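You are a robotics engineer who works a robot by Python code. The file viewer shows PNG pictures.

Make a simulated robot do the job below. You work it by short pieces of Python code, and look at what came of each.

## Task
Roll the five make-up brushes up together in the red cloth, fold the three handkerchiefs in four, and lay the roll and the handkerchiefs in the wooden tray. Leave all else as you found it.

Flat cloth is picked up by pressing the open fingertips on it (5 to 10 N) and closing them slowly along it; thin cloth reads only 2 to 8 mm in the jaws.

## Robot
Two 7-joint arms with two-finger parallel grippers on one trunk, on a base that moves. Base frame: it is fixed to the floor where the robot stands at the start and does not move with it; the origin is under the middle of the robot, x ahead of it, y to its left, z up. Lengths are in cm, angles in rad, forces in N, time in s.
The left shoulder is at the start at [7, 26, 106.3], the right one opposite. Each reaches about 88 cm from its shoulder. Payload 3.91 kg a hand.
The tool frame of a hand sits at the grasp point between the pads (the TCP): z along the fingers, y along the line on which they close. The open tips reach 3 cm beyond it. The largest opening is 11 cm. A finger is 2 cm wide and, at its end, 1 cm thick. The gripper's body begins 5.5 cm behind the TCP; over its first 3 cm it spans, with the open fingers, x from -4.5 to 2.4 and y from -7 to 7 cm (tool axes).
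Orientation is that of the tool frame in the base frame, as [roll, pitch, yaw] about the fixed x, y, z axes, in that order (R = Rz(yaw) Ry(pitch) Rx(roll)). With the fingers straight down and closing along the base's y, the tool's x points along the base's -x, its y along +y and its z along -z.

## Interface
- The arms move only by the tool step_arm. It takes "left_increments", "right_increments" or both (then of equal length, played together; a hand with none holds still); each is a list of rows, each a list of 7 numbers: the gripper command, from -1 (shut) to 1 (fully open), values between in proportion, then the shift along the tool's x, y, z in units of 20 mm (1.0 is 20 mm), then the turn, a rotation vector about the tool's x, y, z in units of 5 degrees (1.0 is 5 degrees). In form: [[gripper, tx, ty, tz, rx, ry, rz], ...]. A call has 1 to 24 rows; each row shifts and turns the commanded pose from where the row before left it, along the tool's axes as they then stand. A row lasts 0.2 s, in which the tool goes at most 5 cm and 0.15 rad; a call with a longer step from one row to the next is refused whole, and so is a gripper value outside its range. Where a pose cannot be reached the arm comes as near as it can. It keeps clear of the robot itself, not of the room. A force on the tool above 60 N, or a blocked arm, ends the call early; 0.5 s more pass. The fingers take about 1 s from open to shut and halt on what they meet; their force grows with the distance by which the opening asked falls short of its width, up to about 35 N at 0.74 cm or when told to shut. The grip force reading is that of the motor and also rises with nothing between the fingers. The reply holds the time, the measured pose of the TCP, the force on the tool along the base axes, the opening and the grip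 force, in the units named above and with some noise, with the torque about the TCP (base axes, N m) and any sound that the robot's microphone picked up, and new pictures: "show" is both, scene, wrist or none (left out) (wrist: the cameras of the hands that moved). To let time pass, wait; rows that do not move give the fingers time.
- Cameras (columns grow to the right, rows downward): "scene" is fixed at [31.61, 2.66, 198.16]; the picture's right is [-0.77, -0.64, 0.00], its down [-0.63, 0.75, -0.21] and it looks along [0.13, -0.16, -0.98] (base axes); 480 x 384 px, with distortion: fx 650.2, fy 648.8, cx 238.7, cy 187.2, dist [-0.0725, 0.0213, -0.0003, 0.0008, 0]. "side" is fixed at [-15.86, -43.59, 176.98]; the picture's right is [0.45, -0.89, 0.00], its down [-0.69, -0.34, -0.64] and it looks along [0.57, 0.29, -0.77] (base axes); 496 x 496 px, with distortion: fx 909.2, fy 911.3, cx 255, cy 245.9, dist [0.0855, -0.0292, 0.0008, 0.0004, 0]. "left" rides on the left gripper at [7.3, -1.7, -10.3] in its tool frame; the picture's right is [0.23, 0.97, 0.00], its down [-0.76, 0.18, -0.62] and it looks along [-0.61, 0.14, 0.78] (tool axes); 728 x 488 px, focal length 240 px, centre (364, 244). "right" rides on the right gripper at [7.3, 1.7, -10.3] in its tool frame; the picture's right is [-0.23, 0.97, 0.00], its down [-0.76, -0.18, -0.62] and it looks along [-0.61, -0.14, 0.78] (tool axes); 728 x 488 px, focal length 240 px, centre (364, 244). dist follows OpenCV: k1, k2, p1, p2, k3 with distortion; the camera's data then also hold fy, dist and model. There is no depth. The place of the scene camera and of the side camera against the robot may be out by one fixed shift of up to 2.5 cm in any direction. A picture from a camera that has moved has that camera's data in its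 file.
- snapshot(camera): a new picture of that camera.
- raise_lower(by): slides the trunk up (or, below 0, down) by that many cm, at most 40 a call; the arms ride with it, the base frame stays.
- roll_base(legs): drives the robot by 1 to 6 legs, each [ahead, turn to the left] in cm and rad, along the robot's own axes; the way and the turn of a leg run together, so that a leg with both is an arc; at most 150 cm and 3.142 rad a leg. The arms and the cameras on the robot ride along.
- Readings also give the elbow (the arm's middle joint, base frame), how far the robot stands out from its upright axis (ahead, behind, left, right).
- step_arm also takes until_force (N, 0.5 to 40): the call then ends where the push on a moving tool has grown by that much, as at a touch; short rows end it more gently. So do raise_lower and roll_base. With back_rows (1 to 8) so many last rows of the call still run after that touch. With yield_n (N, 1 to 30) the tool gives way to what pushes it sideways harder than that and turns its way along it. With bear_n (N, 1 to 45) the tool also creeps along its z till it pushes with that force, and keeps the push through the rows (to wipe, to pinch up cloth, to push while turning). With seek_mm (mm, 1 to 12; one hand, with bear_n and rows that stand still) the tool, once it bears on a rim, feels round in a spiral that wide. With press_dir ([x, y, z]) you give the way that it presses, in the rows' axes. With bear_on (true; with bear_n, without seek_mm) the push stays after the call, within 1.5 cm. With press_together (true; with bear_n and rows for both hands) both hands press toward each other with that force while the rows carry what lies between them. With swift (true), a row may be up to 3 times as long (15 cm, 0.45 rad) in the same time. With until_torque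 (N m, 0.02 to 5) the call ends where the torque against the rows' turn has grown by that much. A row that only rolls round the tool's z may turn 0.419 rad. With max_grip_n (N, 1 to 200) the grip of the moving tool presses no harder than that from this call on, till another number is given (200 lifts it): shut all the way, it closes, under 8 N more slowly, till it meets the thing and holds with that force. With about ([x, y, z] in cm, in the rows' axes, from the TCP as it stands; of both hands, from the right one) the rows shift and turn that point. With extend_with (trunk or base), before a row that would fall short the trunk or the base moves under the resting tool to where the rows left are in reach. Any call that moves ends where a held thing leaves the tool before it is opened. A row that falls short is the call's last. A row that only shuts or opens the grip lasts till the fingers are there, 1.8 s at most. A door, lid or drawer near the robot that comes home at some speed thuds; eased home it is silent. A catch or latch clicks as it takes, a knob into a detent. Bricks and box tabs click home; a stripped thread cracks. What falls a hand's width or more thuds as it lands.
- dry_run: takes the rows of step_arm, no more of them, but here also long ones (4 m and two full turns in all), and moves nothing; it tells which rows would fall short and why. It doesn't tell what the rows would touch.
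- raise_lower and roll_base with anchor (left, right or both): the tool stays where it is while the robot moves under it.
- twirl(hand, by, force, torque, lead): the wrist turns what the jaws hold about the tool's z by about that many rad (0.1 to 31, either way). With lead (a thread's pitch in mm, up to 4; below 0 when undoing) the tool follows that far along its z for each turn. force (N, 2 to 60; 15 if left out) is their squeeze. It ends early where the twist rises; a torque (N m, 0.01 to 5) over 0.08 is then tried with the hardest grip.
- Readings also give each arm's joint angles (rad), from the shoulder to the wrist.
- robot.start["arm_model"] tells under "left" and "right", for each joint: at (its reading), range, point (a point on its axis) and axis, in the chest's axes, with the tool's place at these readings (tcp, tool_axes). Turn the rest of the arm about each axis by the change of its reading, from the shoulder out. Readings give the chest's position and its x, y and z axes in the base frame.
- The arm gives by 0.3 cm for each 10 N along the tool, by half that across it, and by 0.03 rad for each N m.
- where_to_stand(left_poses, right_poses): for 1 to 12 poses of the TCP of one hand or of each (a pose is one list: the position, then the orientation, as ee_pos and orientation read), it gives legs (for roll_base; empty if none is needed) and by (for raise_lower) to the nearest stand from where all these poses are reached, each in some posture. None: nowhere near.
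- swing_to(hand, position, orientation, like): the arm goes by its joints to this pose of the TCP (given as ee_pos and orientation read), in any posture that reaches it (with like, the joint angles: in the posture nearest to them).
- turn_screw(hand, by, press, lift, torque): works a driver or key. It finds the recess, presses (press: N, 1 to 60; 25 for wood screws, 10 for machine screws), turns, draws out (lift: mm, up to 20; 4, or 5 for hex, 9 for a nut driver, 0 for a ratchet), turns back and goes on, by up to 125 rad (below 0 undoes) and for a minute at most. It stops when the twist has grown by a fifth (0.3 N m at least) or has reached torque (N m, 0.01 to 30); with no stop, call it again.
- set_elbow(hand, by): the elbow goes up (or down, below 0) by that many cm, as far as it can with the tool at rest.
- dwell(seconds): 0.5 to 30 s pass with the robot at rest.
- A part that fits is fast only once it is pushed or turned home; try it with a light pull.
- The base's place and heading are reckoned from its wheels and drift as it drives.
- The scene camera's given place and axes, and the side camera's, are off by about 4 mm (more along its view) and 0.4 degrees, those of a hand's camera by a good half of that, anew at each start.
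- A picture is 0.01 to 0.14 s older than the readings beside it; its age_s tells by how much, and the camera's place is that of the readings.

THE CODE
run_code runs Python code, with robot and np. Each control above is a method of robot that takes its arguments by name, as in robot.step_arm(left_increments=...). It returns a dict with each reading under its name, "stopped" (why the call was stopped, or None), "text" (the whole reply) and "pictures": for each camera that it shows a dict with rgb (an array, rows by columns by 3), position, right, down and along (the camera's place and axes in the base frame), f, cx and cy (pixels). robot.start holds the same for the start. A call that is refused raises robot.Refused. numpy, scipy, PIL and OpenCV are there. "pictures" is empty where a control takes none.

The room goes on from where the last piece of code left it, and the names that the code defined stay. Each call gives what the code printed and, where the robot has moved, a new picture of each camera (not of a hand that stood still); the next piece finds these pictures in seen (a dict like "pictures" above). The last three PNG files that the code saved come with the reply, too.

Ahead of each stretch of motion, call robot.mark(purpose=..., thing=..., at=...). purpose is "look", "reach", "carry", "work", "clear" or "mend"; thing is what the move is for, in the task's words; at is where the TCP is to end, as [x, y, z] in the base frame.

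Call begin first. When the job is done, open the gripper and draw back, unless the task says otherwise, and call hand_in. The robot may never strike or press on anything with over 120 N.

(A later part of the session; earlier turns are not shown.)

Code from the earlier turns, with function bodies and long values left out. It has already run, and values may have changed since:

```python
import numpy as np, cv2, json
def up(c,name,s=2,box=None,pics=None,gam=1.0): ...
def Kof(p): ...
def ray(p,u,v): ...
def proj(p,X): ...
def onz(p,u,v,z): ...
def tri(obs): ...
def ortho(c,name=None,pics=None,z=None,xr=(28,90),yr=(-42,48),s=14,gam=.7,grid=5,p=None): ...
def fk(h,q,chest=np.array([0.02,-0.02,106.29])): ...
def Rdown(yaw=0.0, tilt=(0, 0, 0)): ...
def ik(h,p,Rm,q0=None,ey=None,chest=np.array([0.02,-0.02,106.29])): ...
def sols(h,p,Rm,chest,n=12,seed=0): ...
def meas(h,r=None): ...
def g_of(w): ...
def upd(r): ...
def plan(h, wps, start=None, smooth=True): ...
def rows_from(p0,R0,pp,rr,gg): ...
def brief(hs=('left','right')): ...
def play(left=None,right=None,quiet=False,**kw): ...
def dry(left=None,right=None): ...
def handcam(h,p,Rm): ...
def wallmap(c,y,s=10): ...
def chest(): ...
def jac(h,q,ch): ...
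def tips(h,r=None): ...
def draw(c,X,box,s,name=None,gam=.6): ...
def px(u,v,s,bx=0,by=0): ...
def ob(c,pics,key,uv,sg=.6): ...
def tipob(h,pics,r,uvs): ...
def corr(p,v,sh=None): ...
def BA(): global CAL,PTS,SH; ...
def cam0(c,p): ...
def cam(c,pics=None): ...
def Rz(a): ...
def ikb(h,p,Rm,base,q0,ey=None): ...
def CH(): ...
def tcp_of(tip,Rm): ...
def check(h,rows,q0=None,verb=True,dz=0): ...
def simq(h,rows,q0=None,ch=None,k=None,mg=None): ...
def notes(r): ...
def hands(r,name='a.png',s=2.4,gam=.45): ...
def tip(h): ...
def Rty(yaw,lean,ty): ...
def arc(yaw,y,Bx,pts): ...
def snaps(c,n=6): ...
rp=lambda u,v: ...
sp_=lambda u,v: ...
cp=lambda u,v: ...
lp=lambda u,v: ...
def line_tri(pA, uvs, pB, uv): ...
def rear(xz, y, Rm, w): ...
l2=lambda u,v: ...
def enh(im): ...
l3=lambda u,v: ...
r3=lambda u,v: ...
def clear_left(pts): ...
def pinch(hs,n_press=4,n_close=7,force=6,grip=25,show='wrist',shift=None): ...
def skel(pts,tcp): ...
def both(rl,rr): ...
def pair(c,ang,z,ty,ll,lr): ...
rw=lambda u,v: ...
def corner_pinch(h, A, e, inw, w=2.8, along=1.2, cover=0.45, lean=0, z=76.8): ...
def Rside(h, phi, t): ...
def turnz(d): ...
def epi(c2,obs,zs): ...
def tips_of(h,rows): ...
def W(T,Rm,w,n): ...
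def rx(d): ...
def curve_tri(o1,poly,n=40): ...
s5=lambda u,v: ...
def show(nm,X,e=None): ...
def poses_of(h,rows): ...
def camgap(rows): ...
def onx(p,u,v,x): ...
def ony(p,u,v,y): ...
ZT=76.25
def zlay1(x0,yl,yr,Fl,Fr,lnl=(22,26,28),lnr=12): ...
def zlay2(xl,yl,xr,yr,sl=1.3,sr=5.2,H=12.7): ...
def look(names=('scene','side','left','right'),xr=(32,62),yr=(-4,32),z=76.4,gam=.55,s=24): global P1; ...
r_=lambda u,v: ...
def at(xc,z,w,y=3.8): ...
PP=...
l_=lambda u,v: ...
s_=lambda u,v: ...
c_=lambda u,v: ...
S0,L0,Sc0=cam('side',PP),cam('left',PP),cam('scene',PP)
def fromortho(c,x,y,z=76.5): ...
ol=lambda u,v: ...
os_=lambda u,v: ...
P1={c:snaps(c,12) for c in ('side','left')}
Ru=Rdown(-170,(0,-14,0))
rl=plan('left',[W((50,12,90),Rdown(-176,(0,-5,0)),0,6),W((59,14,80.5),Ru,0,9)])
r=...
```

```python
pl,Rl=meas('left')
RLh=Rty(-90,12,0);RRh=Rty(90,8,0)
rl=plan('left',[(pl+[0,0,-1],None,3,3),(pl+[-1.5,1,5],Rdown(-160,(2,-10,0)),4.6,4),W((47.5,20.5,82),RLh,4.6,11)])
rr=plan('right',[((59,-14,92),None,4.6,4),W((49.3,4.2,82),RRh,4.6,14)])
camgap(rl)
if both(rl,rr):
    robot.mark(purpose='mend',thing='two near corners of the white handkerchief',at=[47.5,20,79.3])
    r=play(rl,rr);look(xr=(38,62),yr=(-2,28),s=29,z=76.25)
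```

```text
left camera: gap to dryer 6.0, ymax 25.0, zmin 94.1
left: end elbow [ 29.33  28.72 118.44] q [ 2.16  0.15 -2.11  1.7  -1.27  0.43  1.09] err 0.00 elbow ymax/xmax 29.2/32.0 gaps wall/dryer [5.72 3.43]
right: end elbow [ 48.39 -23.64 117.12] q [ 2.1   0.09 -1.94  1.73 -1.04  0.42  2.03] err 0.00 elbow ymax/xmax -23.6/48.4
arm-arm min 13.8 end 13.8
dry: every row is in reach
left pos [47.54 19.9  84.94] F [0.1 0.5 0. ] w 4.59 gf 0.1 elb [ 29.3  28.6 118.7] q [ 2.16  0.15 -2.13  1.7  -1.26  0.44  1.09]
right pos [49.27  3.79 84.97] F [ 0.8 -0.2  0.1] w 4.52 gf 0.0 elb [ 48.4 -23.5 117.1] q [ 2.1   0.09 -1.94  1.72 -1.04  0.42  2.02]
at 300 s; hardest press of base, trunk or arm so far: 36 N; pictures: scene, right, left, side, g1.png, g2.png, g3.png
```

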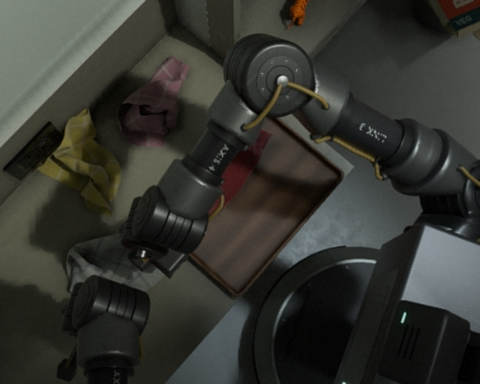

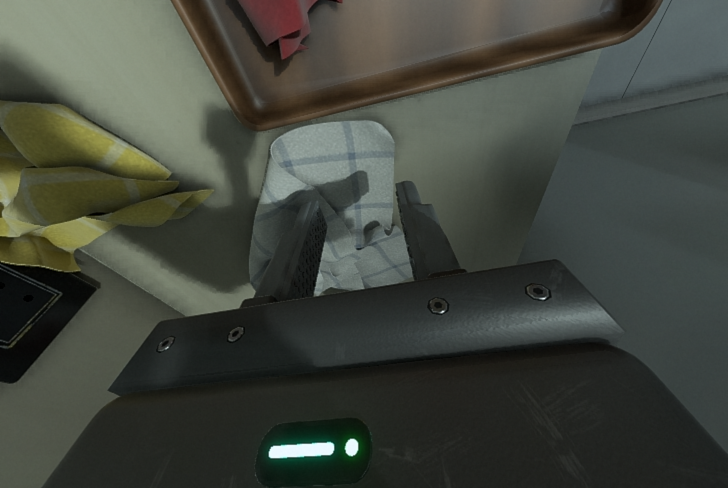

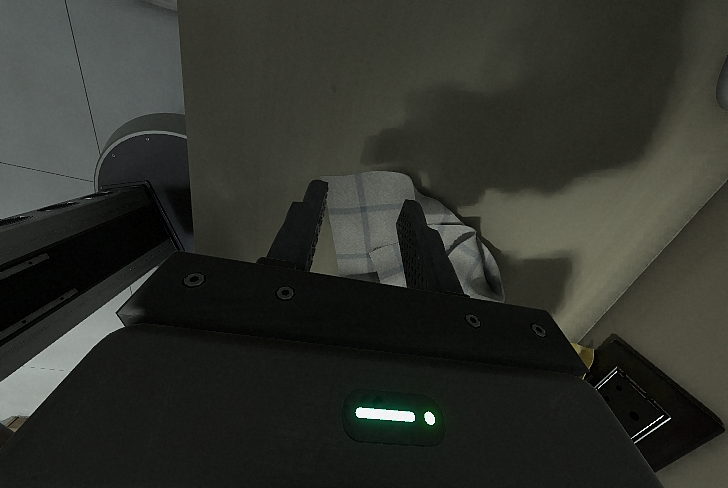

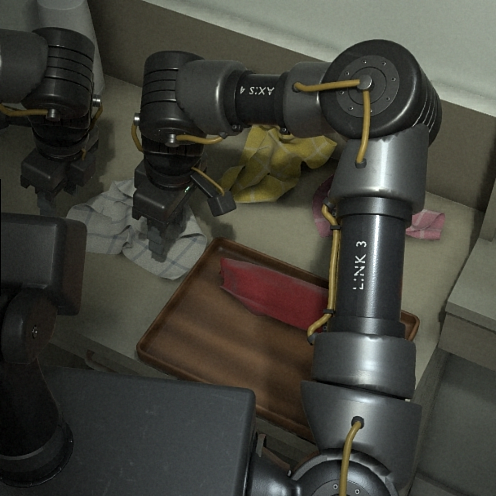

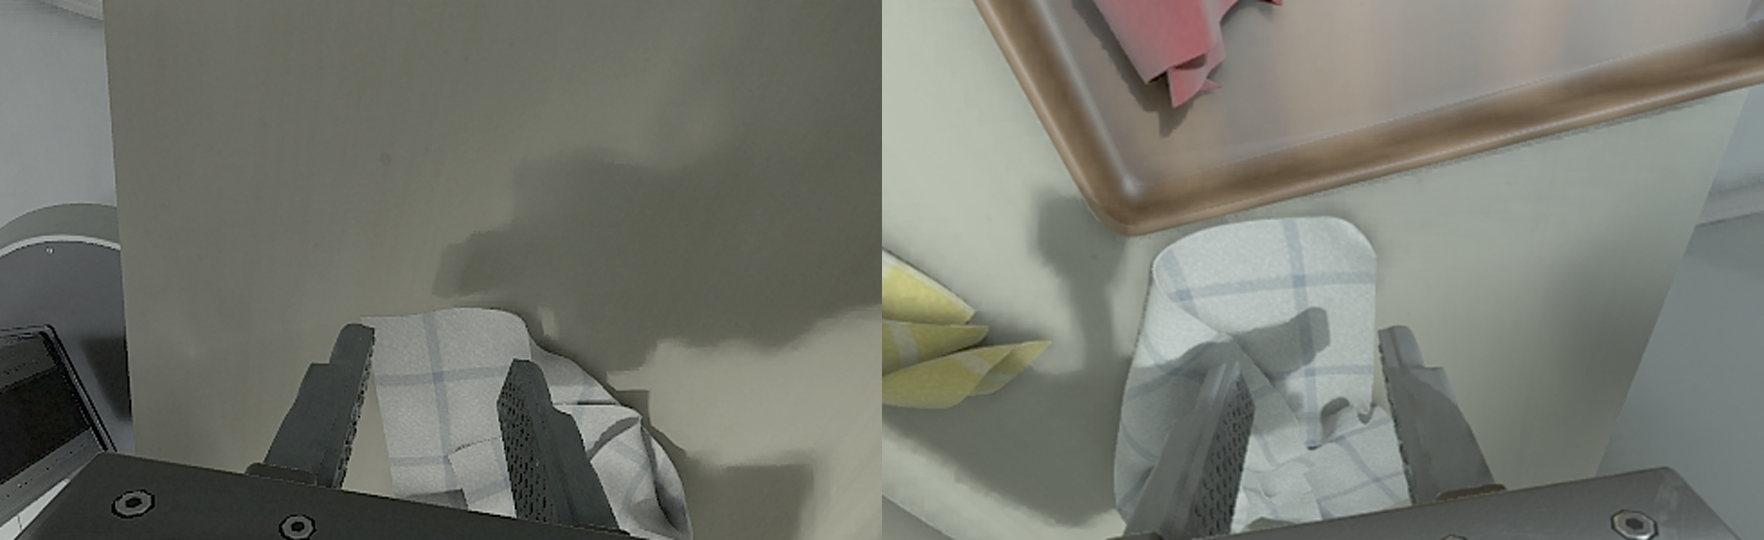

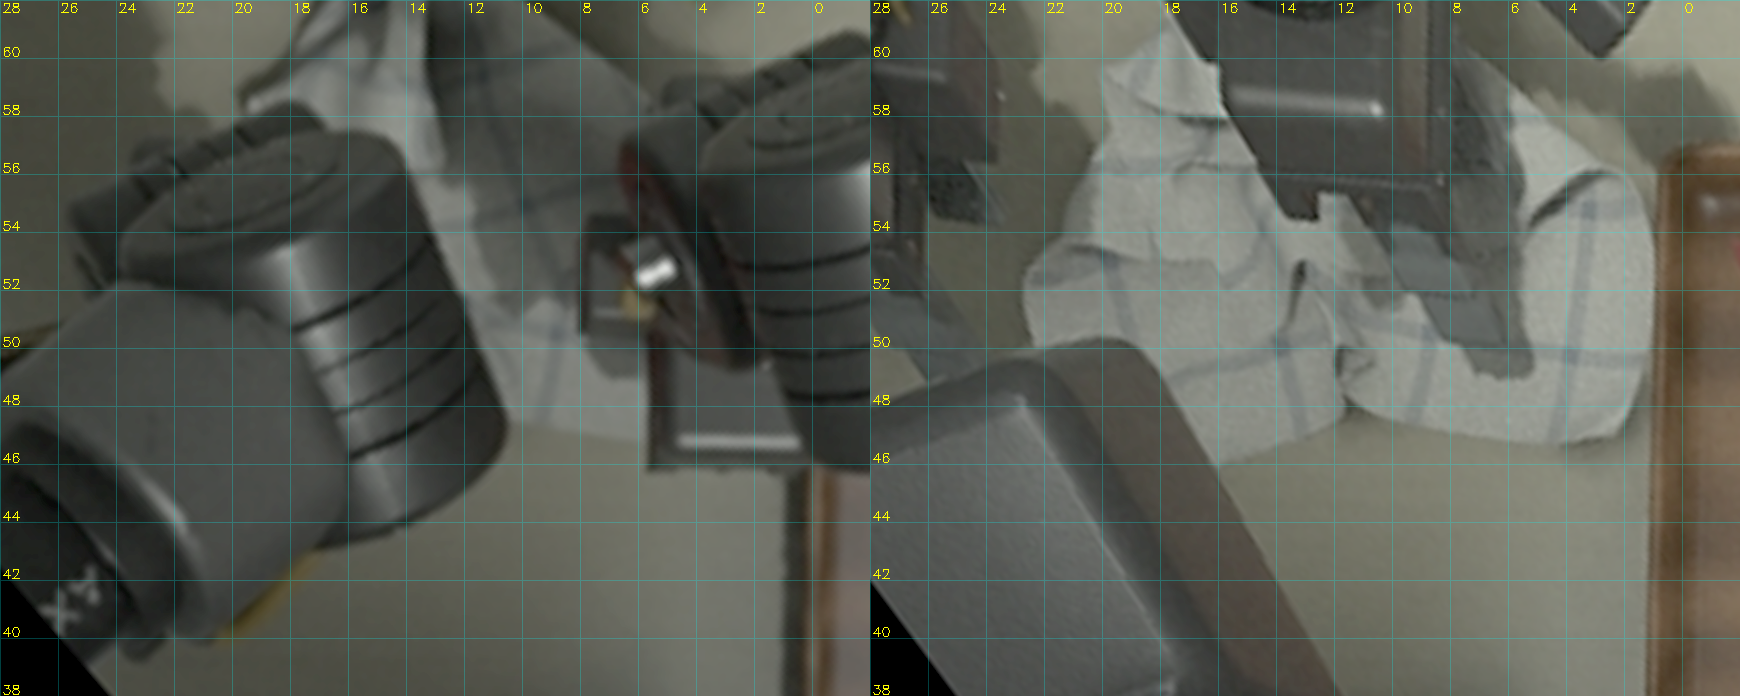

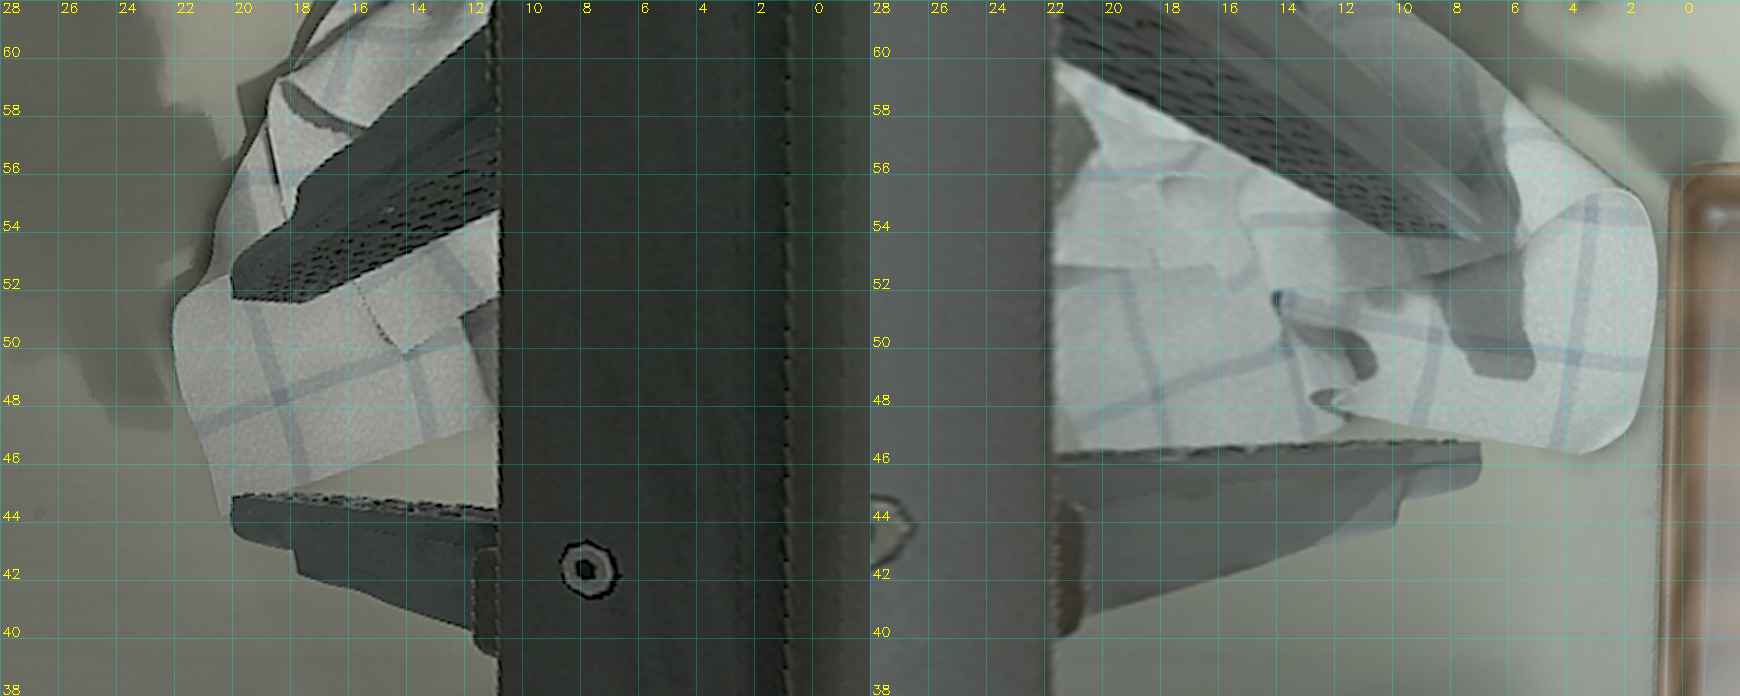

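```python
def U(x,y): v=np.array([x,y,0.]);return v/np.linalg.norm(v)
iwC=U(0.965,0.26);eC=np.array([iwC[1],-iwC[0],0]);iwB=U(0.99,-0.13);eB=np.array([-iwB[1],iwB[0],0])
pC,RC_=corner_pinch('left',np.array([44.2,20.4,76.25]),eC,iwC,w=3.35,along=0.1,cover=0.5,lean=7,z=76.85)
pB,RB_=corner_pinch('right',np.array([46.4,3.65,76.25]),eB,iwB,w=3.35,along=0.1,cover=0.5,lean=4,z=76.85)
rl=plan('left',[(pC+[0,0,1.2],RC_,3.35,5),(pC,None,None,2)]);rr=plan('right',[(pB+[0,0,1.2],RB_,3.35,5),(pB,None,None,2)])
if both(rl,rr):
    robot.mark(purpose='reach',thing='two near corners of the white handkerchief',at=[float(x) for x in pC])
    r=play(rl,rr,show='wrist');hands(r,'g1.png',gam=.55)
    r=pinch(['left','right'],n_press=4,n_close=8,force=7,grip=30);hands(r,'g2.png',gam=.55)
```

```text
left: end elbow [ 29.84  31.71 115.15] q [ 2.06  0.22 -2.14  1.75 -1.18  0.38  1.37] err 0.00 elbow ymax/xmax 31.7/29.8 gaps wall/dryer [3.19 3.96]
right: end elbow [ 49.16 -21.42 114.22] q [ 2.02  0.04 -1.97  1.74 -1.06  0.34  2.18] err 0.00 elbow ymax/xmax -21.4/49.2
arm-arm min 13.9 end 15.7
dry: every row is in reach
left pos [46.44 20.53 79.82] F [0.2 0.7 0. ] w 3.3 gf 0.1 elb [ 30.   32.1 114.5] q [ 2.04  0.23 -2.09  1.74 -1.23  0.36  1.36]
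right pos [48.56  3.29 79.8 ] F [ 0.3 -0.2  0. ] w 3.3 gf 0.1 elb [ 49.3 -21.5 114. ] q [ 2.01  0.04 -1.96  1.74 -1.07  0.33  2.17]
left pos [46.36 20.56 79.21] F [ 1.2 -0.4  5.7] w 0.17 gf 35.1 elb [ 30.1  32.4 113.9] q [ 2.02  0.24 -2.09  1.74 -1.22  0.35  1.36]
right pos [48.48  3.34 79.17] F [ 1.2 -0.4  7.1] w 0.2 gf 35.0 elb [ 49.6 -21.4 113.4] q [ 1.99  0.04 -1.96  1.74 -1.07  0.31  2.17]
at 307 s; hardest press of base, trunk or arm so far: 36 N; pictures: scene, right, left, side, g1.png, g2.png
```

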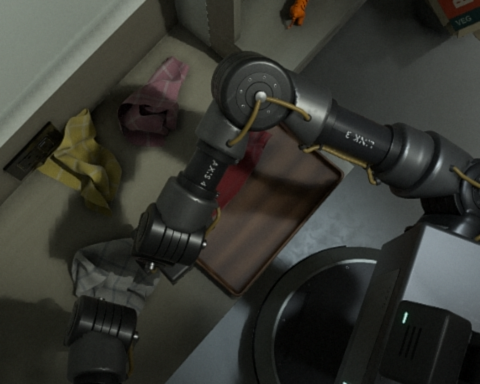

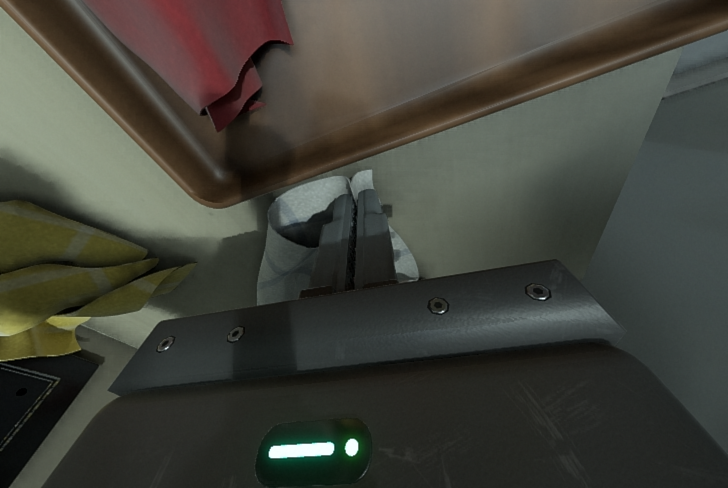

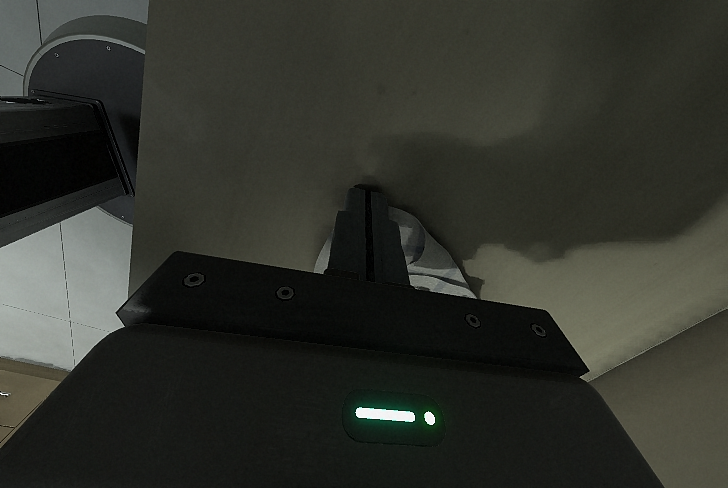

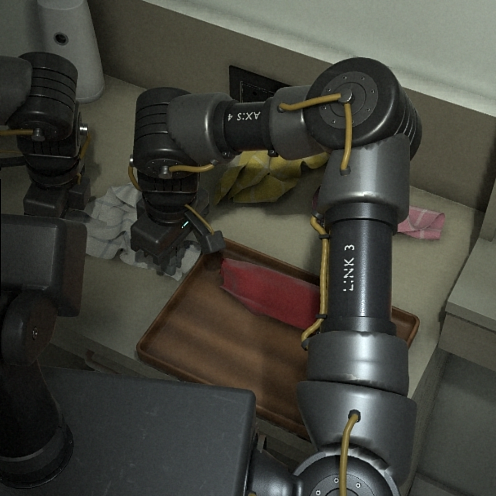

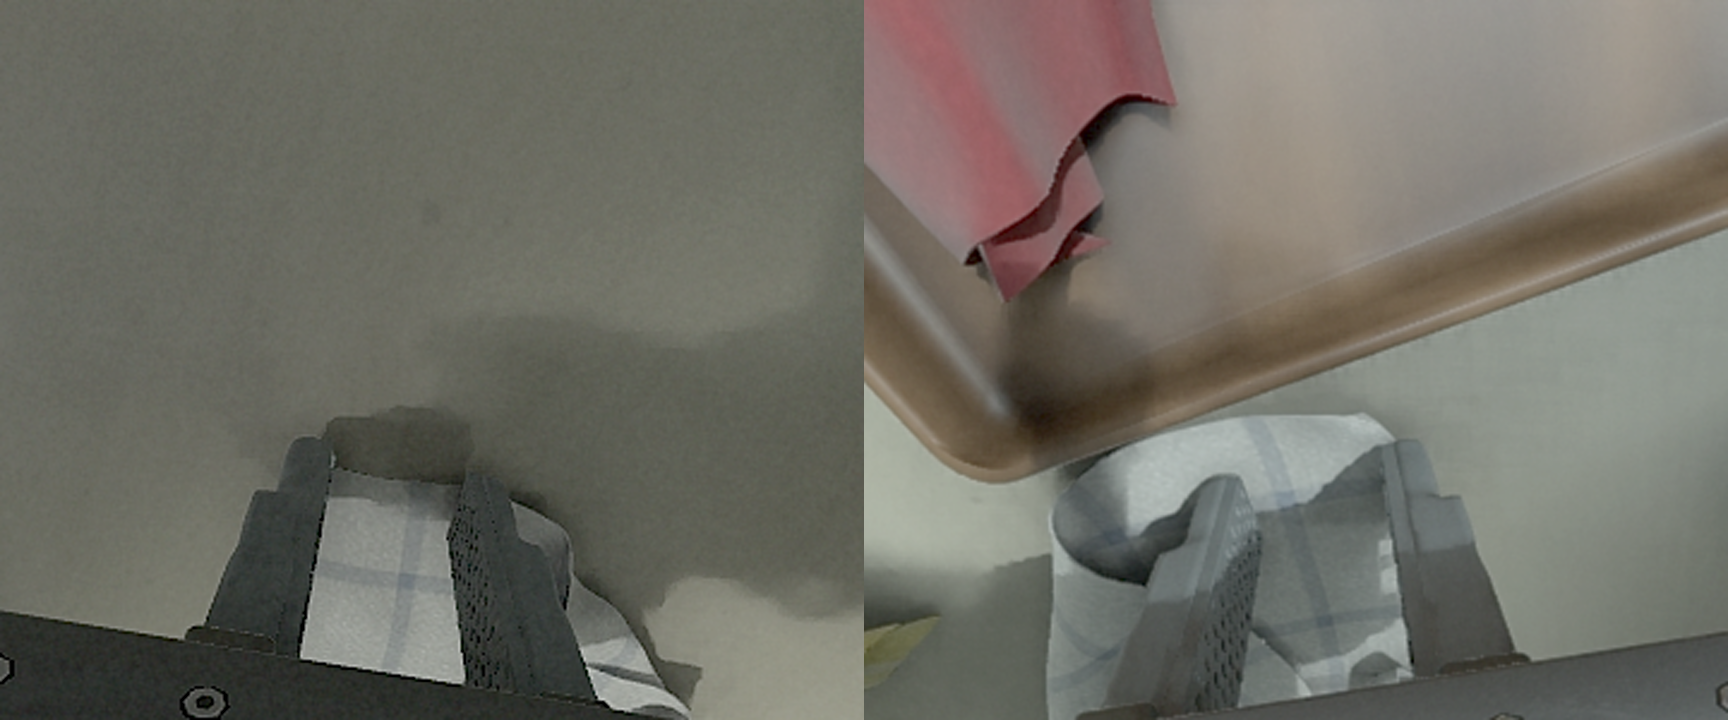

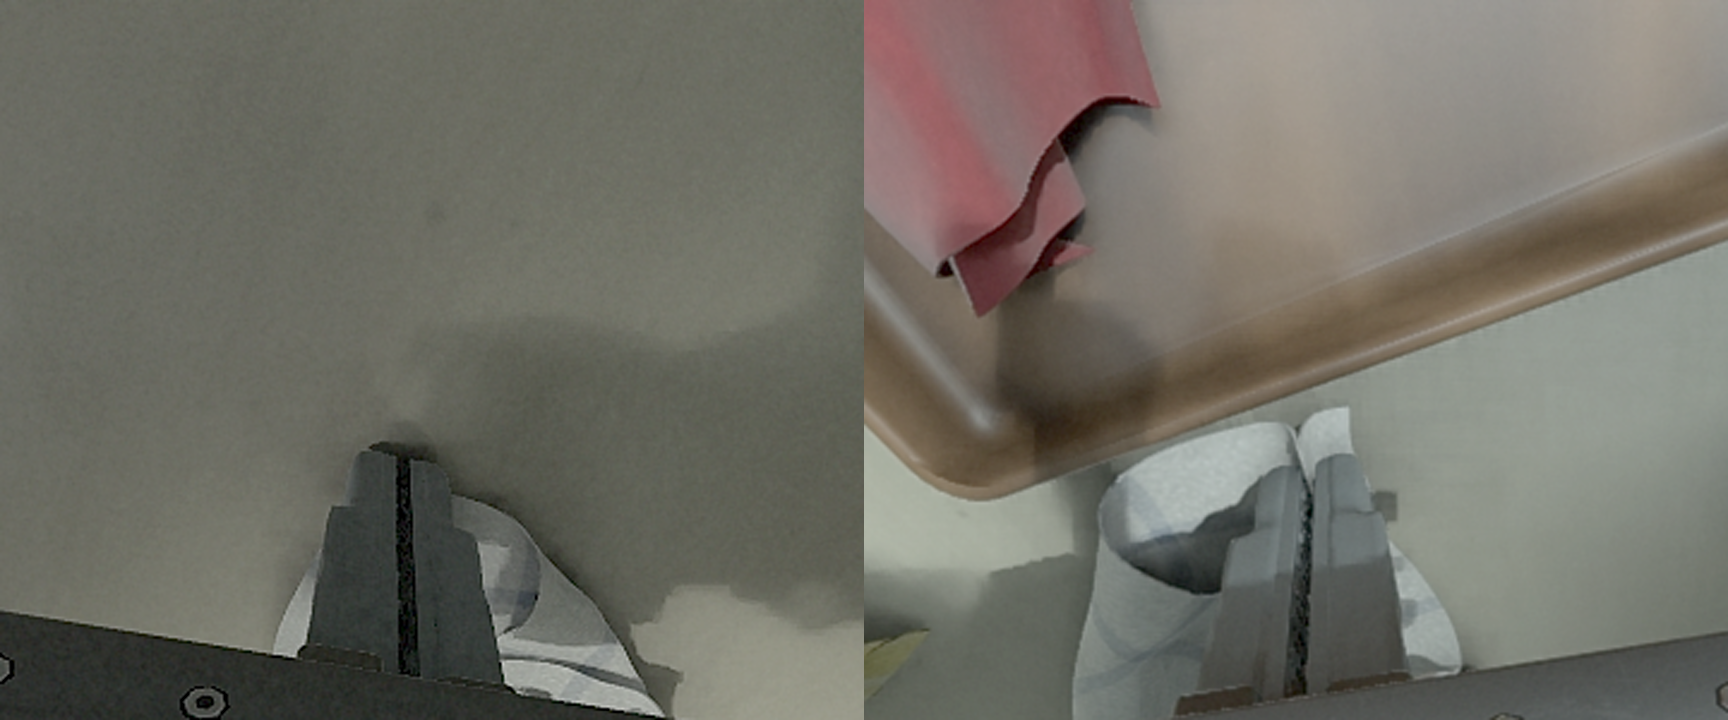

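```python
RLs=Rty(-90,24,-9);RRs=Rty(90,11,-4)
rl=plan('left',[W((45,23,87),Rty(-84,14,-3),0,7),W((40.5,26.3,101.5),RLs,0,10)])
rr=plan('right',[W((45.5,3.5,87),Rty(87,8,-2),0,7),W((40.5,3.5,101.5),RRs,0,10)])
camgap(rl)
if both(rl,rr):
    robot.mark(purpose='work',thing='white handkerchief, opened out between both hands',at=[40,25.1,104.2])
    r=play(rl,rr)
    robot.dwell(seconds=0.5)
    P1={c:snaps(c,6) for c in ('scene','side','left','right')}
    draw(cam('side',P1),None,(0,60,260,320),4.5,'g1.png',gam=.7)
    hands({'pictures':P1},'g2.png',gam=.55)
```

```text
left camera: gap to dryer 2.6, ymax 27.7, zmin 90.8
left: end elbow [ 14.67  25.96 132.07] q [ 2.7   0.21 -2.25  1.89 -1.31  0.62  1.02] err 0.00 elbow ymax/xmax 32.0/29.9 gaps wall/dryer [2.93 4.13]
right: end elbow [ 39.67 -27.41 128.38] q [ 2.47  0.11 -1.66  1.77 -1.19  0.72  2.16] err 0.00 elbow ymax/xmax -21.7/49.4
arm-arm min 14.9 end 14.9
dry: every row is in reach
left pos [ 40.16  25.   103.91] F [0.7 0.3 0. ] w 0.17 gf 34.8 elb [ 14.9  25.9 132.1] q [ 2.7   0.2  -2.25  1.9  -1.3   0.62  1.03]
right pos [ 40.5    2.98 104.15] F [ 0.7 -0.2 -0.2] w 0.2 gf 35.1 elb [ 40.2 -27.1 128. ] q [ 2.45  0.11 -1.65  1.76 -1.21  0.71  2.15]
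at 313 s; hardest press of base, trunk or arm so far: 36 N; pictures: scene, right, left, side, g1.png, g2.png
```

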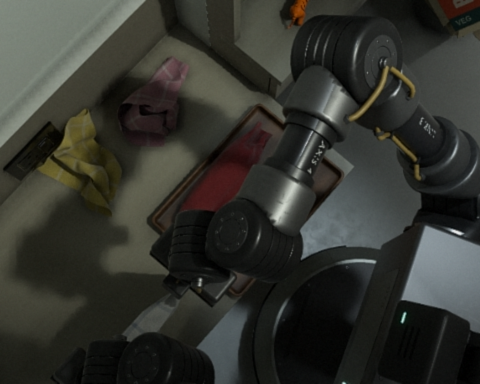

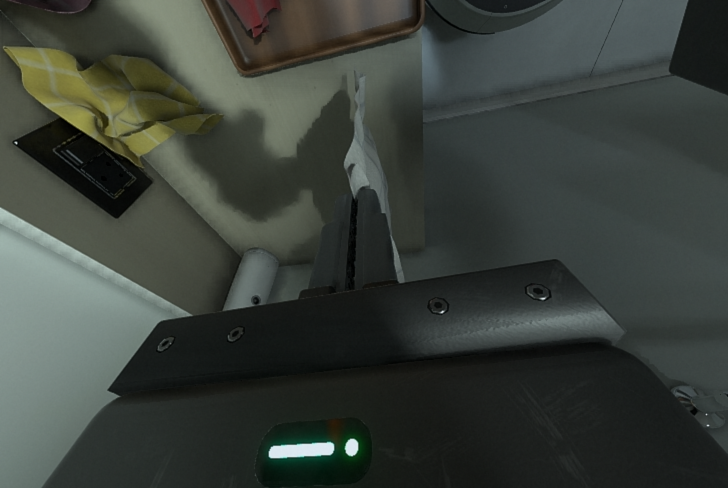

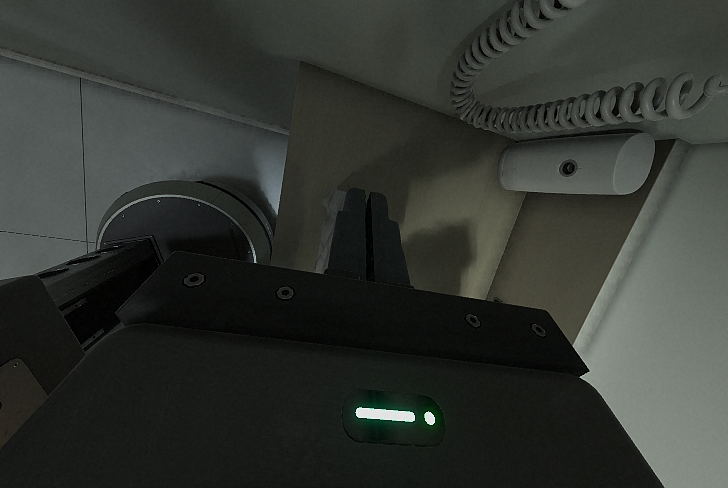

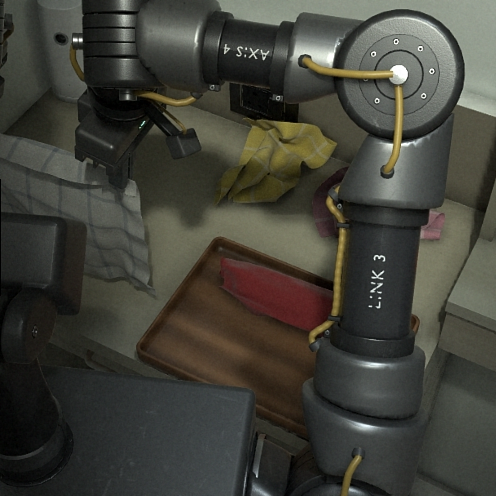

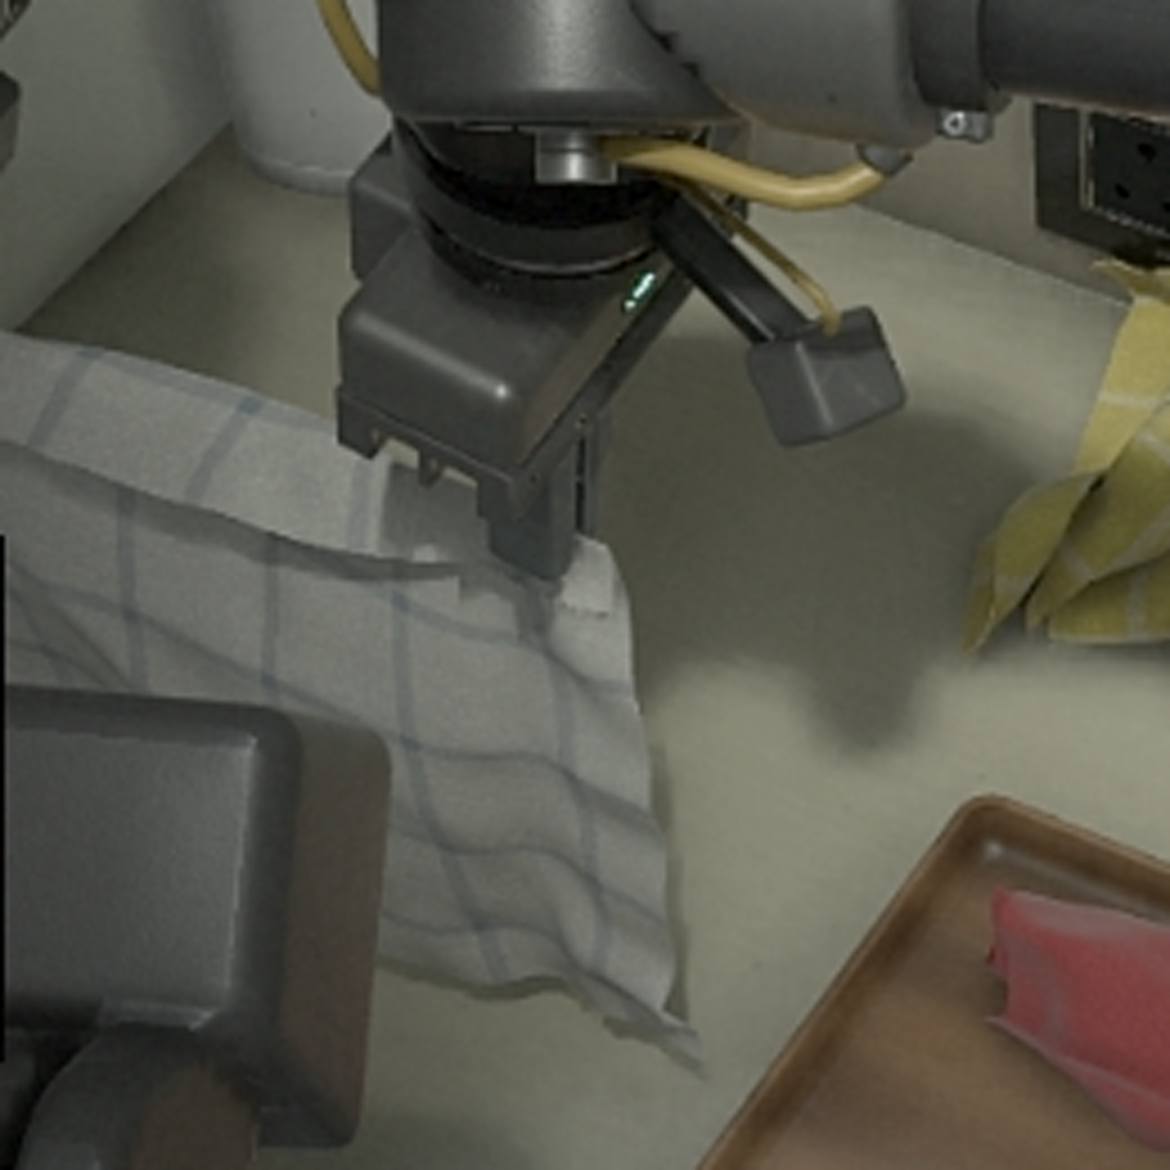

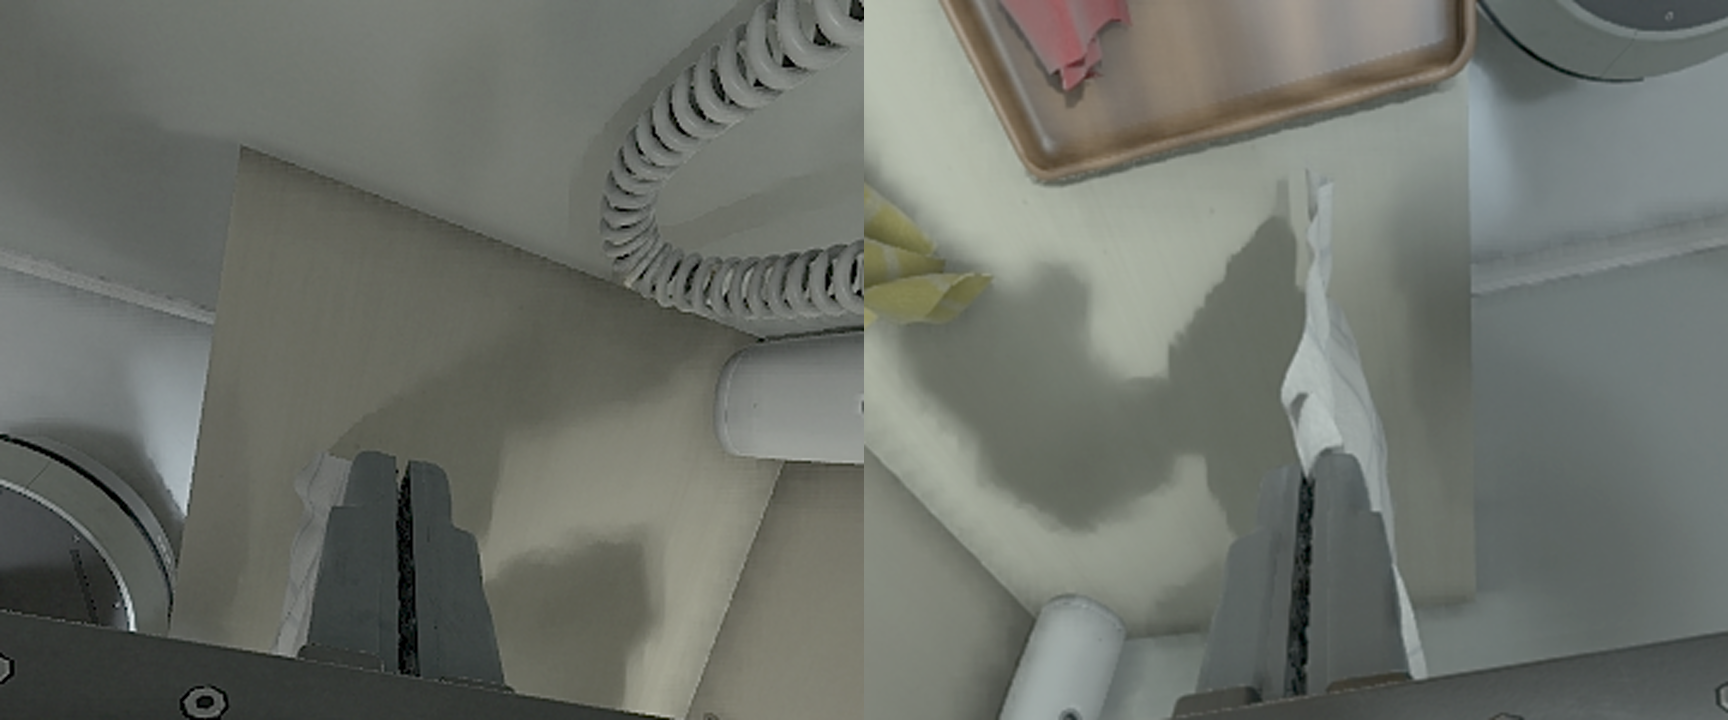

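```python
S,Rr=cam('side',P1),cam('right',P1)
print(tri([(S,*px(703,1074,4.5,0,60)),(Rr,*px(1308-864,168,2.4,170,0))]),tri([(S,*px(668,1000,4.5,0,60)),(Rr,*px(1332-864,184,2.4,170,0))]),tip('right'))
def zlay1(x0,yl,yr,Fl,Fr,lnl=(24,26,28),lnr=12,lay=12.2):
    pts=[(-1.5,0.6,4),(2.0,-0.9,3),(5.5,-3.2,3),(lay+2.0,-lay,8)]
    rl=plan('left',[W((x0+dx,yl,ZT+Fl+dz),Rty(-90,np.interp(i,[0,1.5,3],lnl),-9+i*1.3),0,n) for i,(dx,dz,n) in enumerate(pts)])
    rr=plan('right',[W((x0+dx,yr,ZT+Fr+dz),Rty(90,lnr+i,-3+i),0,n) for i,(dx,dz,n) in enumerate(pts)])
    return rl,rr
rl,rr=zlay1(39.5,27.0,4.15,20.9,20.9,lnl=(25,27,29),lnr=13)
camgap(rl);ok=both(rl,rr)
```

```text
(array([41.74,  1.97, 78.52]), [0.2, 0.2]) (array([40.25,  1.54, 84.12]), [0.08, 0.08]) [ 40.68   3.54 101.21]
left camera: gap to dryer 2.5, ymax 28.0, zmin 99.9
left: end elbow [ 31.09  22.58 119.11] q [ 2.19 -0.03 -2.34  1.45 -1.31  0.37  0.95] err 0.00 elbow ymax/xmax 28.1/31.1 gaps wall/dryer [6.77 5.69]
right: end elbow [ 49.99 -27.91 116.28] q [ 2.08  0.21 -1.88  1.66 -1.03  0.4   1.89] err 0.00 elbow ymax/xmax -26.8/50.0
arm-arm min 14.4 end 14.4
dry: every row is in reach
at 313 s; hardest press of base, trunk or arm so far: 36 N; pictures: scene, side
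```

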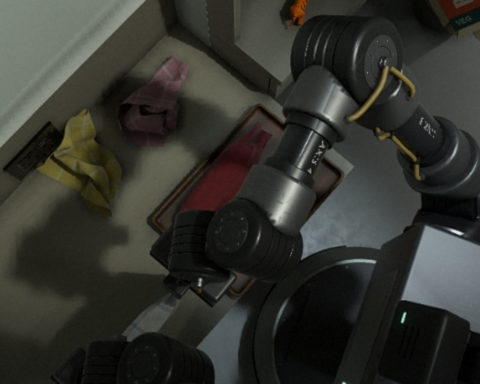

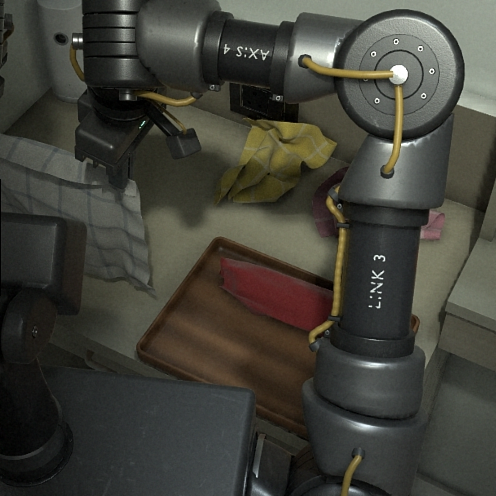

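```python
robot.mark(purpose='work',thing='white handkerchief, first fold',at=[53.5,25.5,87.6])
r=play(rl,rr);look()
draw(cam('side',P1),None,(0,100,240,330),4.5,'g1.png',gam=.7)
```

```text
left pos [53.49 25.64 87.55] F [0.9 0.7 0.3] w 0.17 gf 34.9 elb [ 30.6  21.1 120.3] q [ 2.24 -0.07 -2.44  1.48 -1.2   0.42  0.99]
right pos [53.68  3.36 87.89] F [ 0.7 -0.1 -0.4] w 0.2 gf 34.9 elb [ 49.9 -27.9 116.4] q [ 2.08  0.21 -1.88  1.67 -1.03  0.4   1.9 ]
at 317 s; hardest press of base, trunk or arm so far: 36 N; pictures: scene, right, left, side, g2.png, g3.png, g1.png
```

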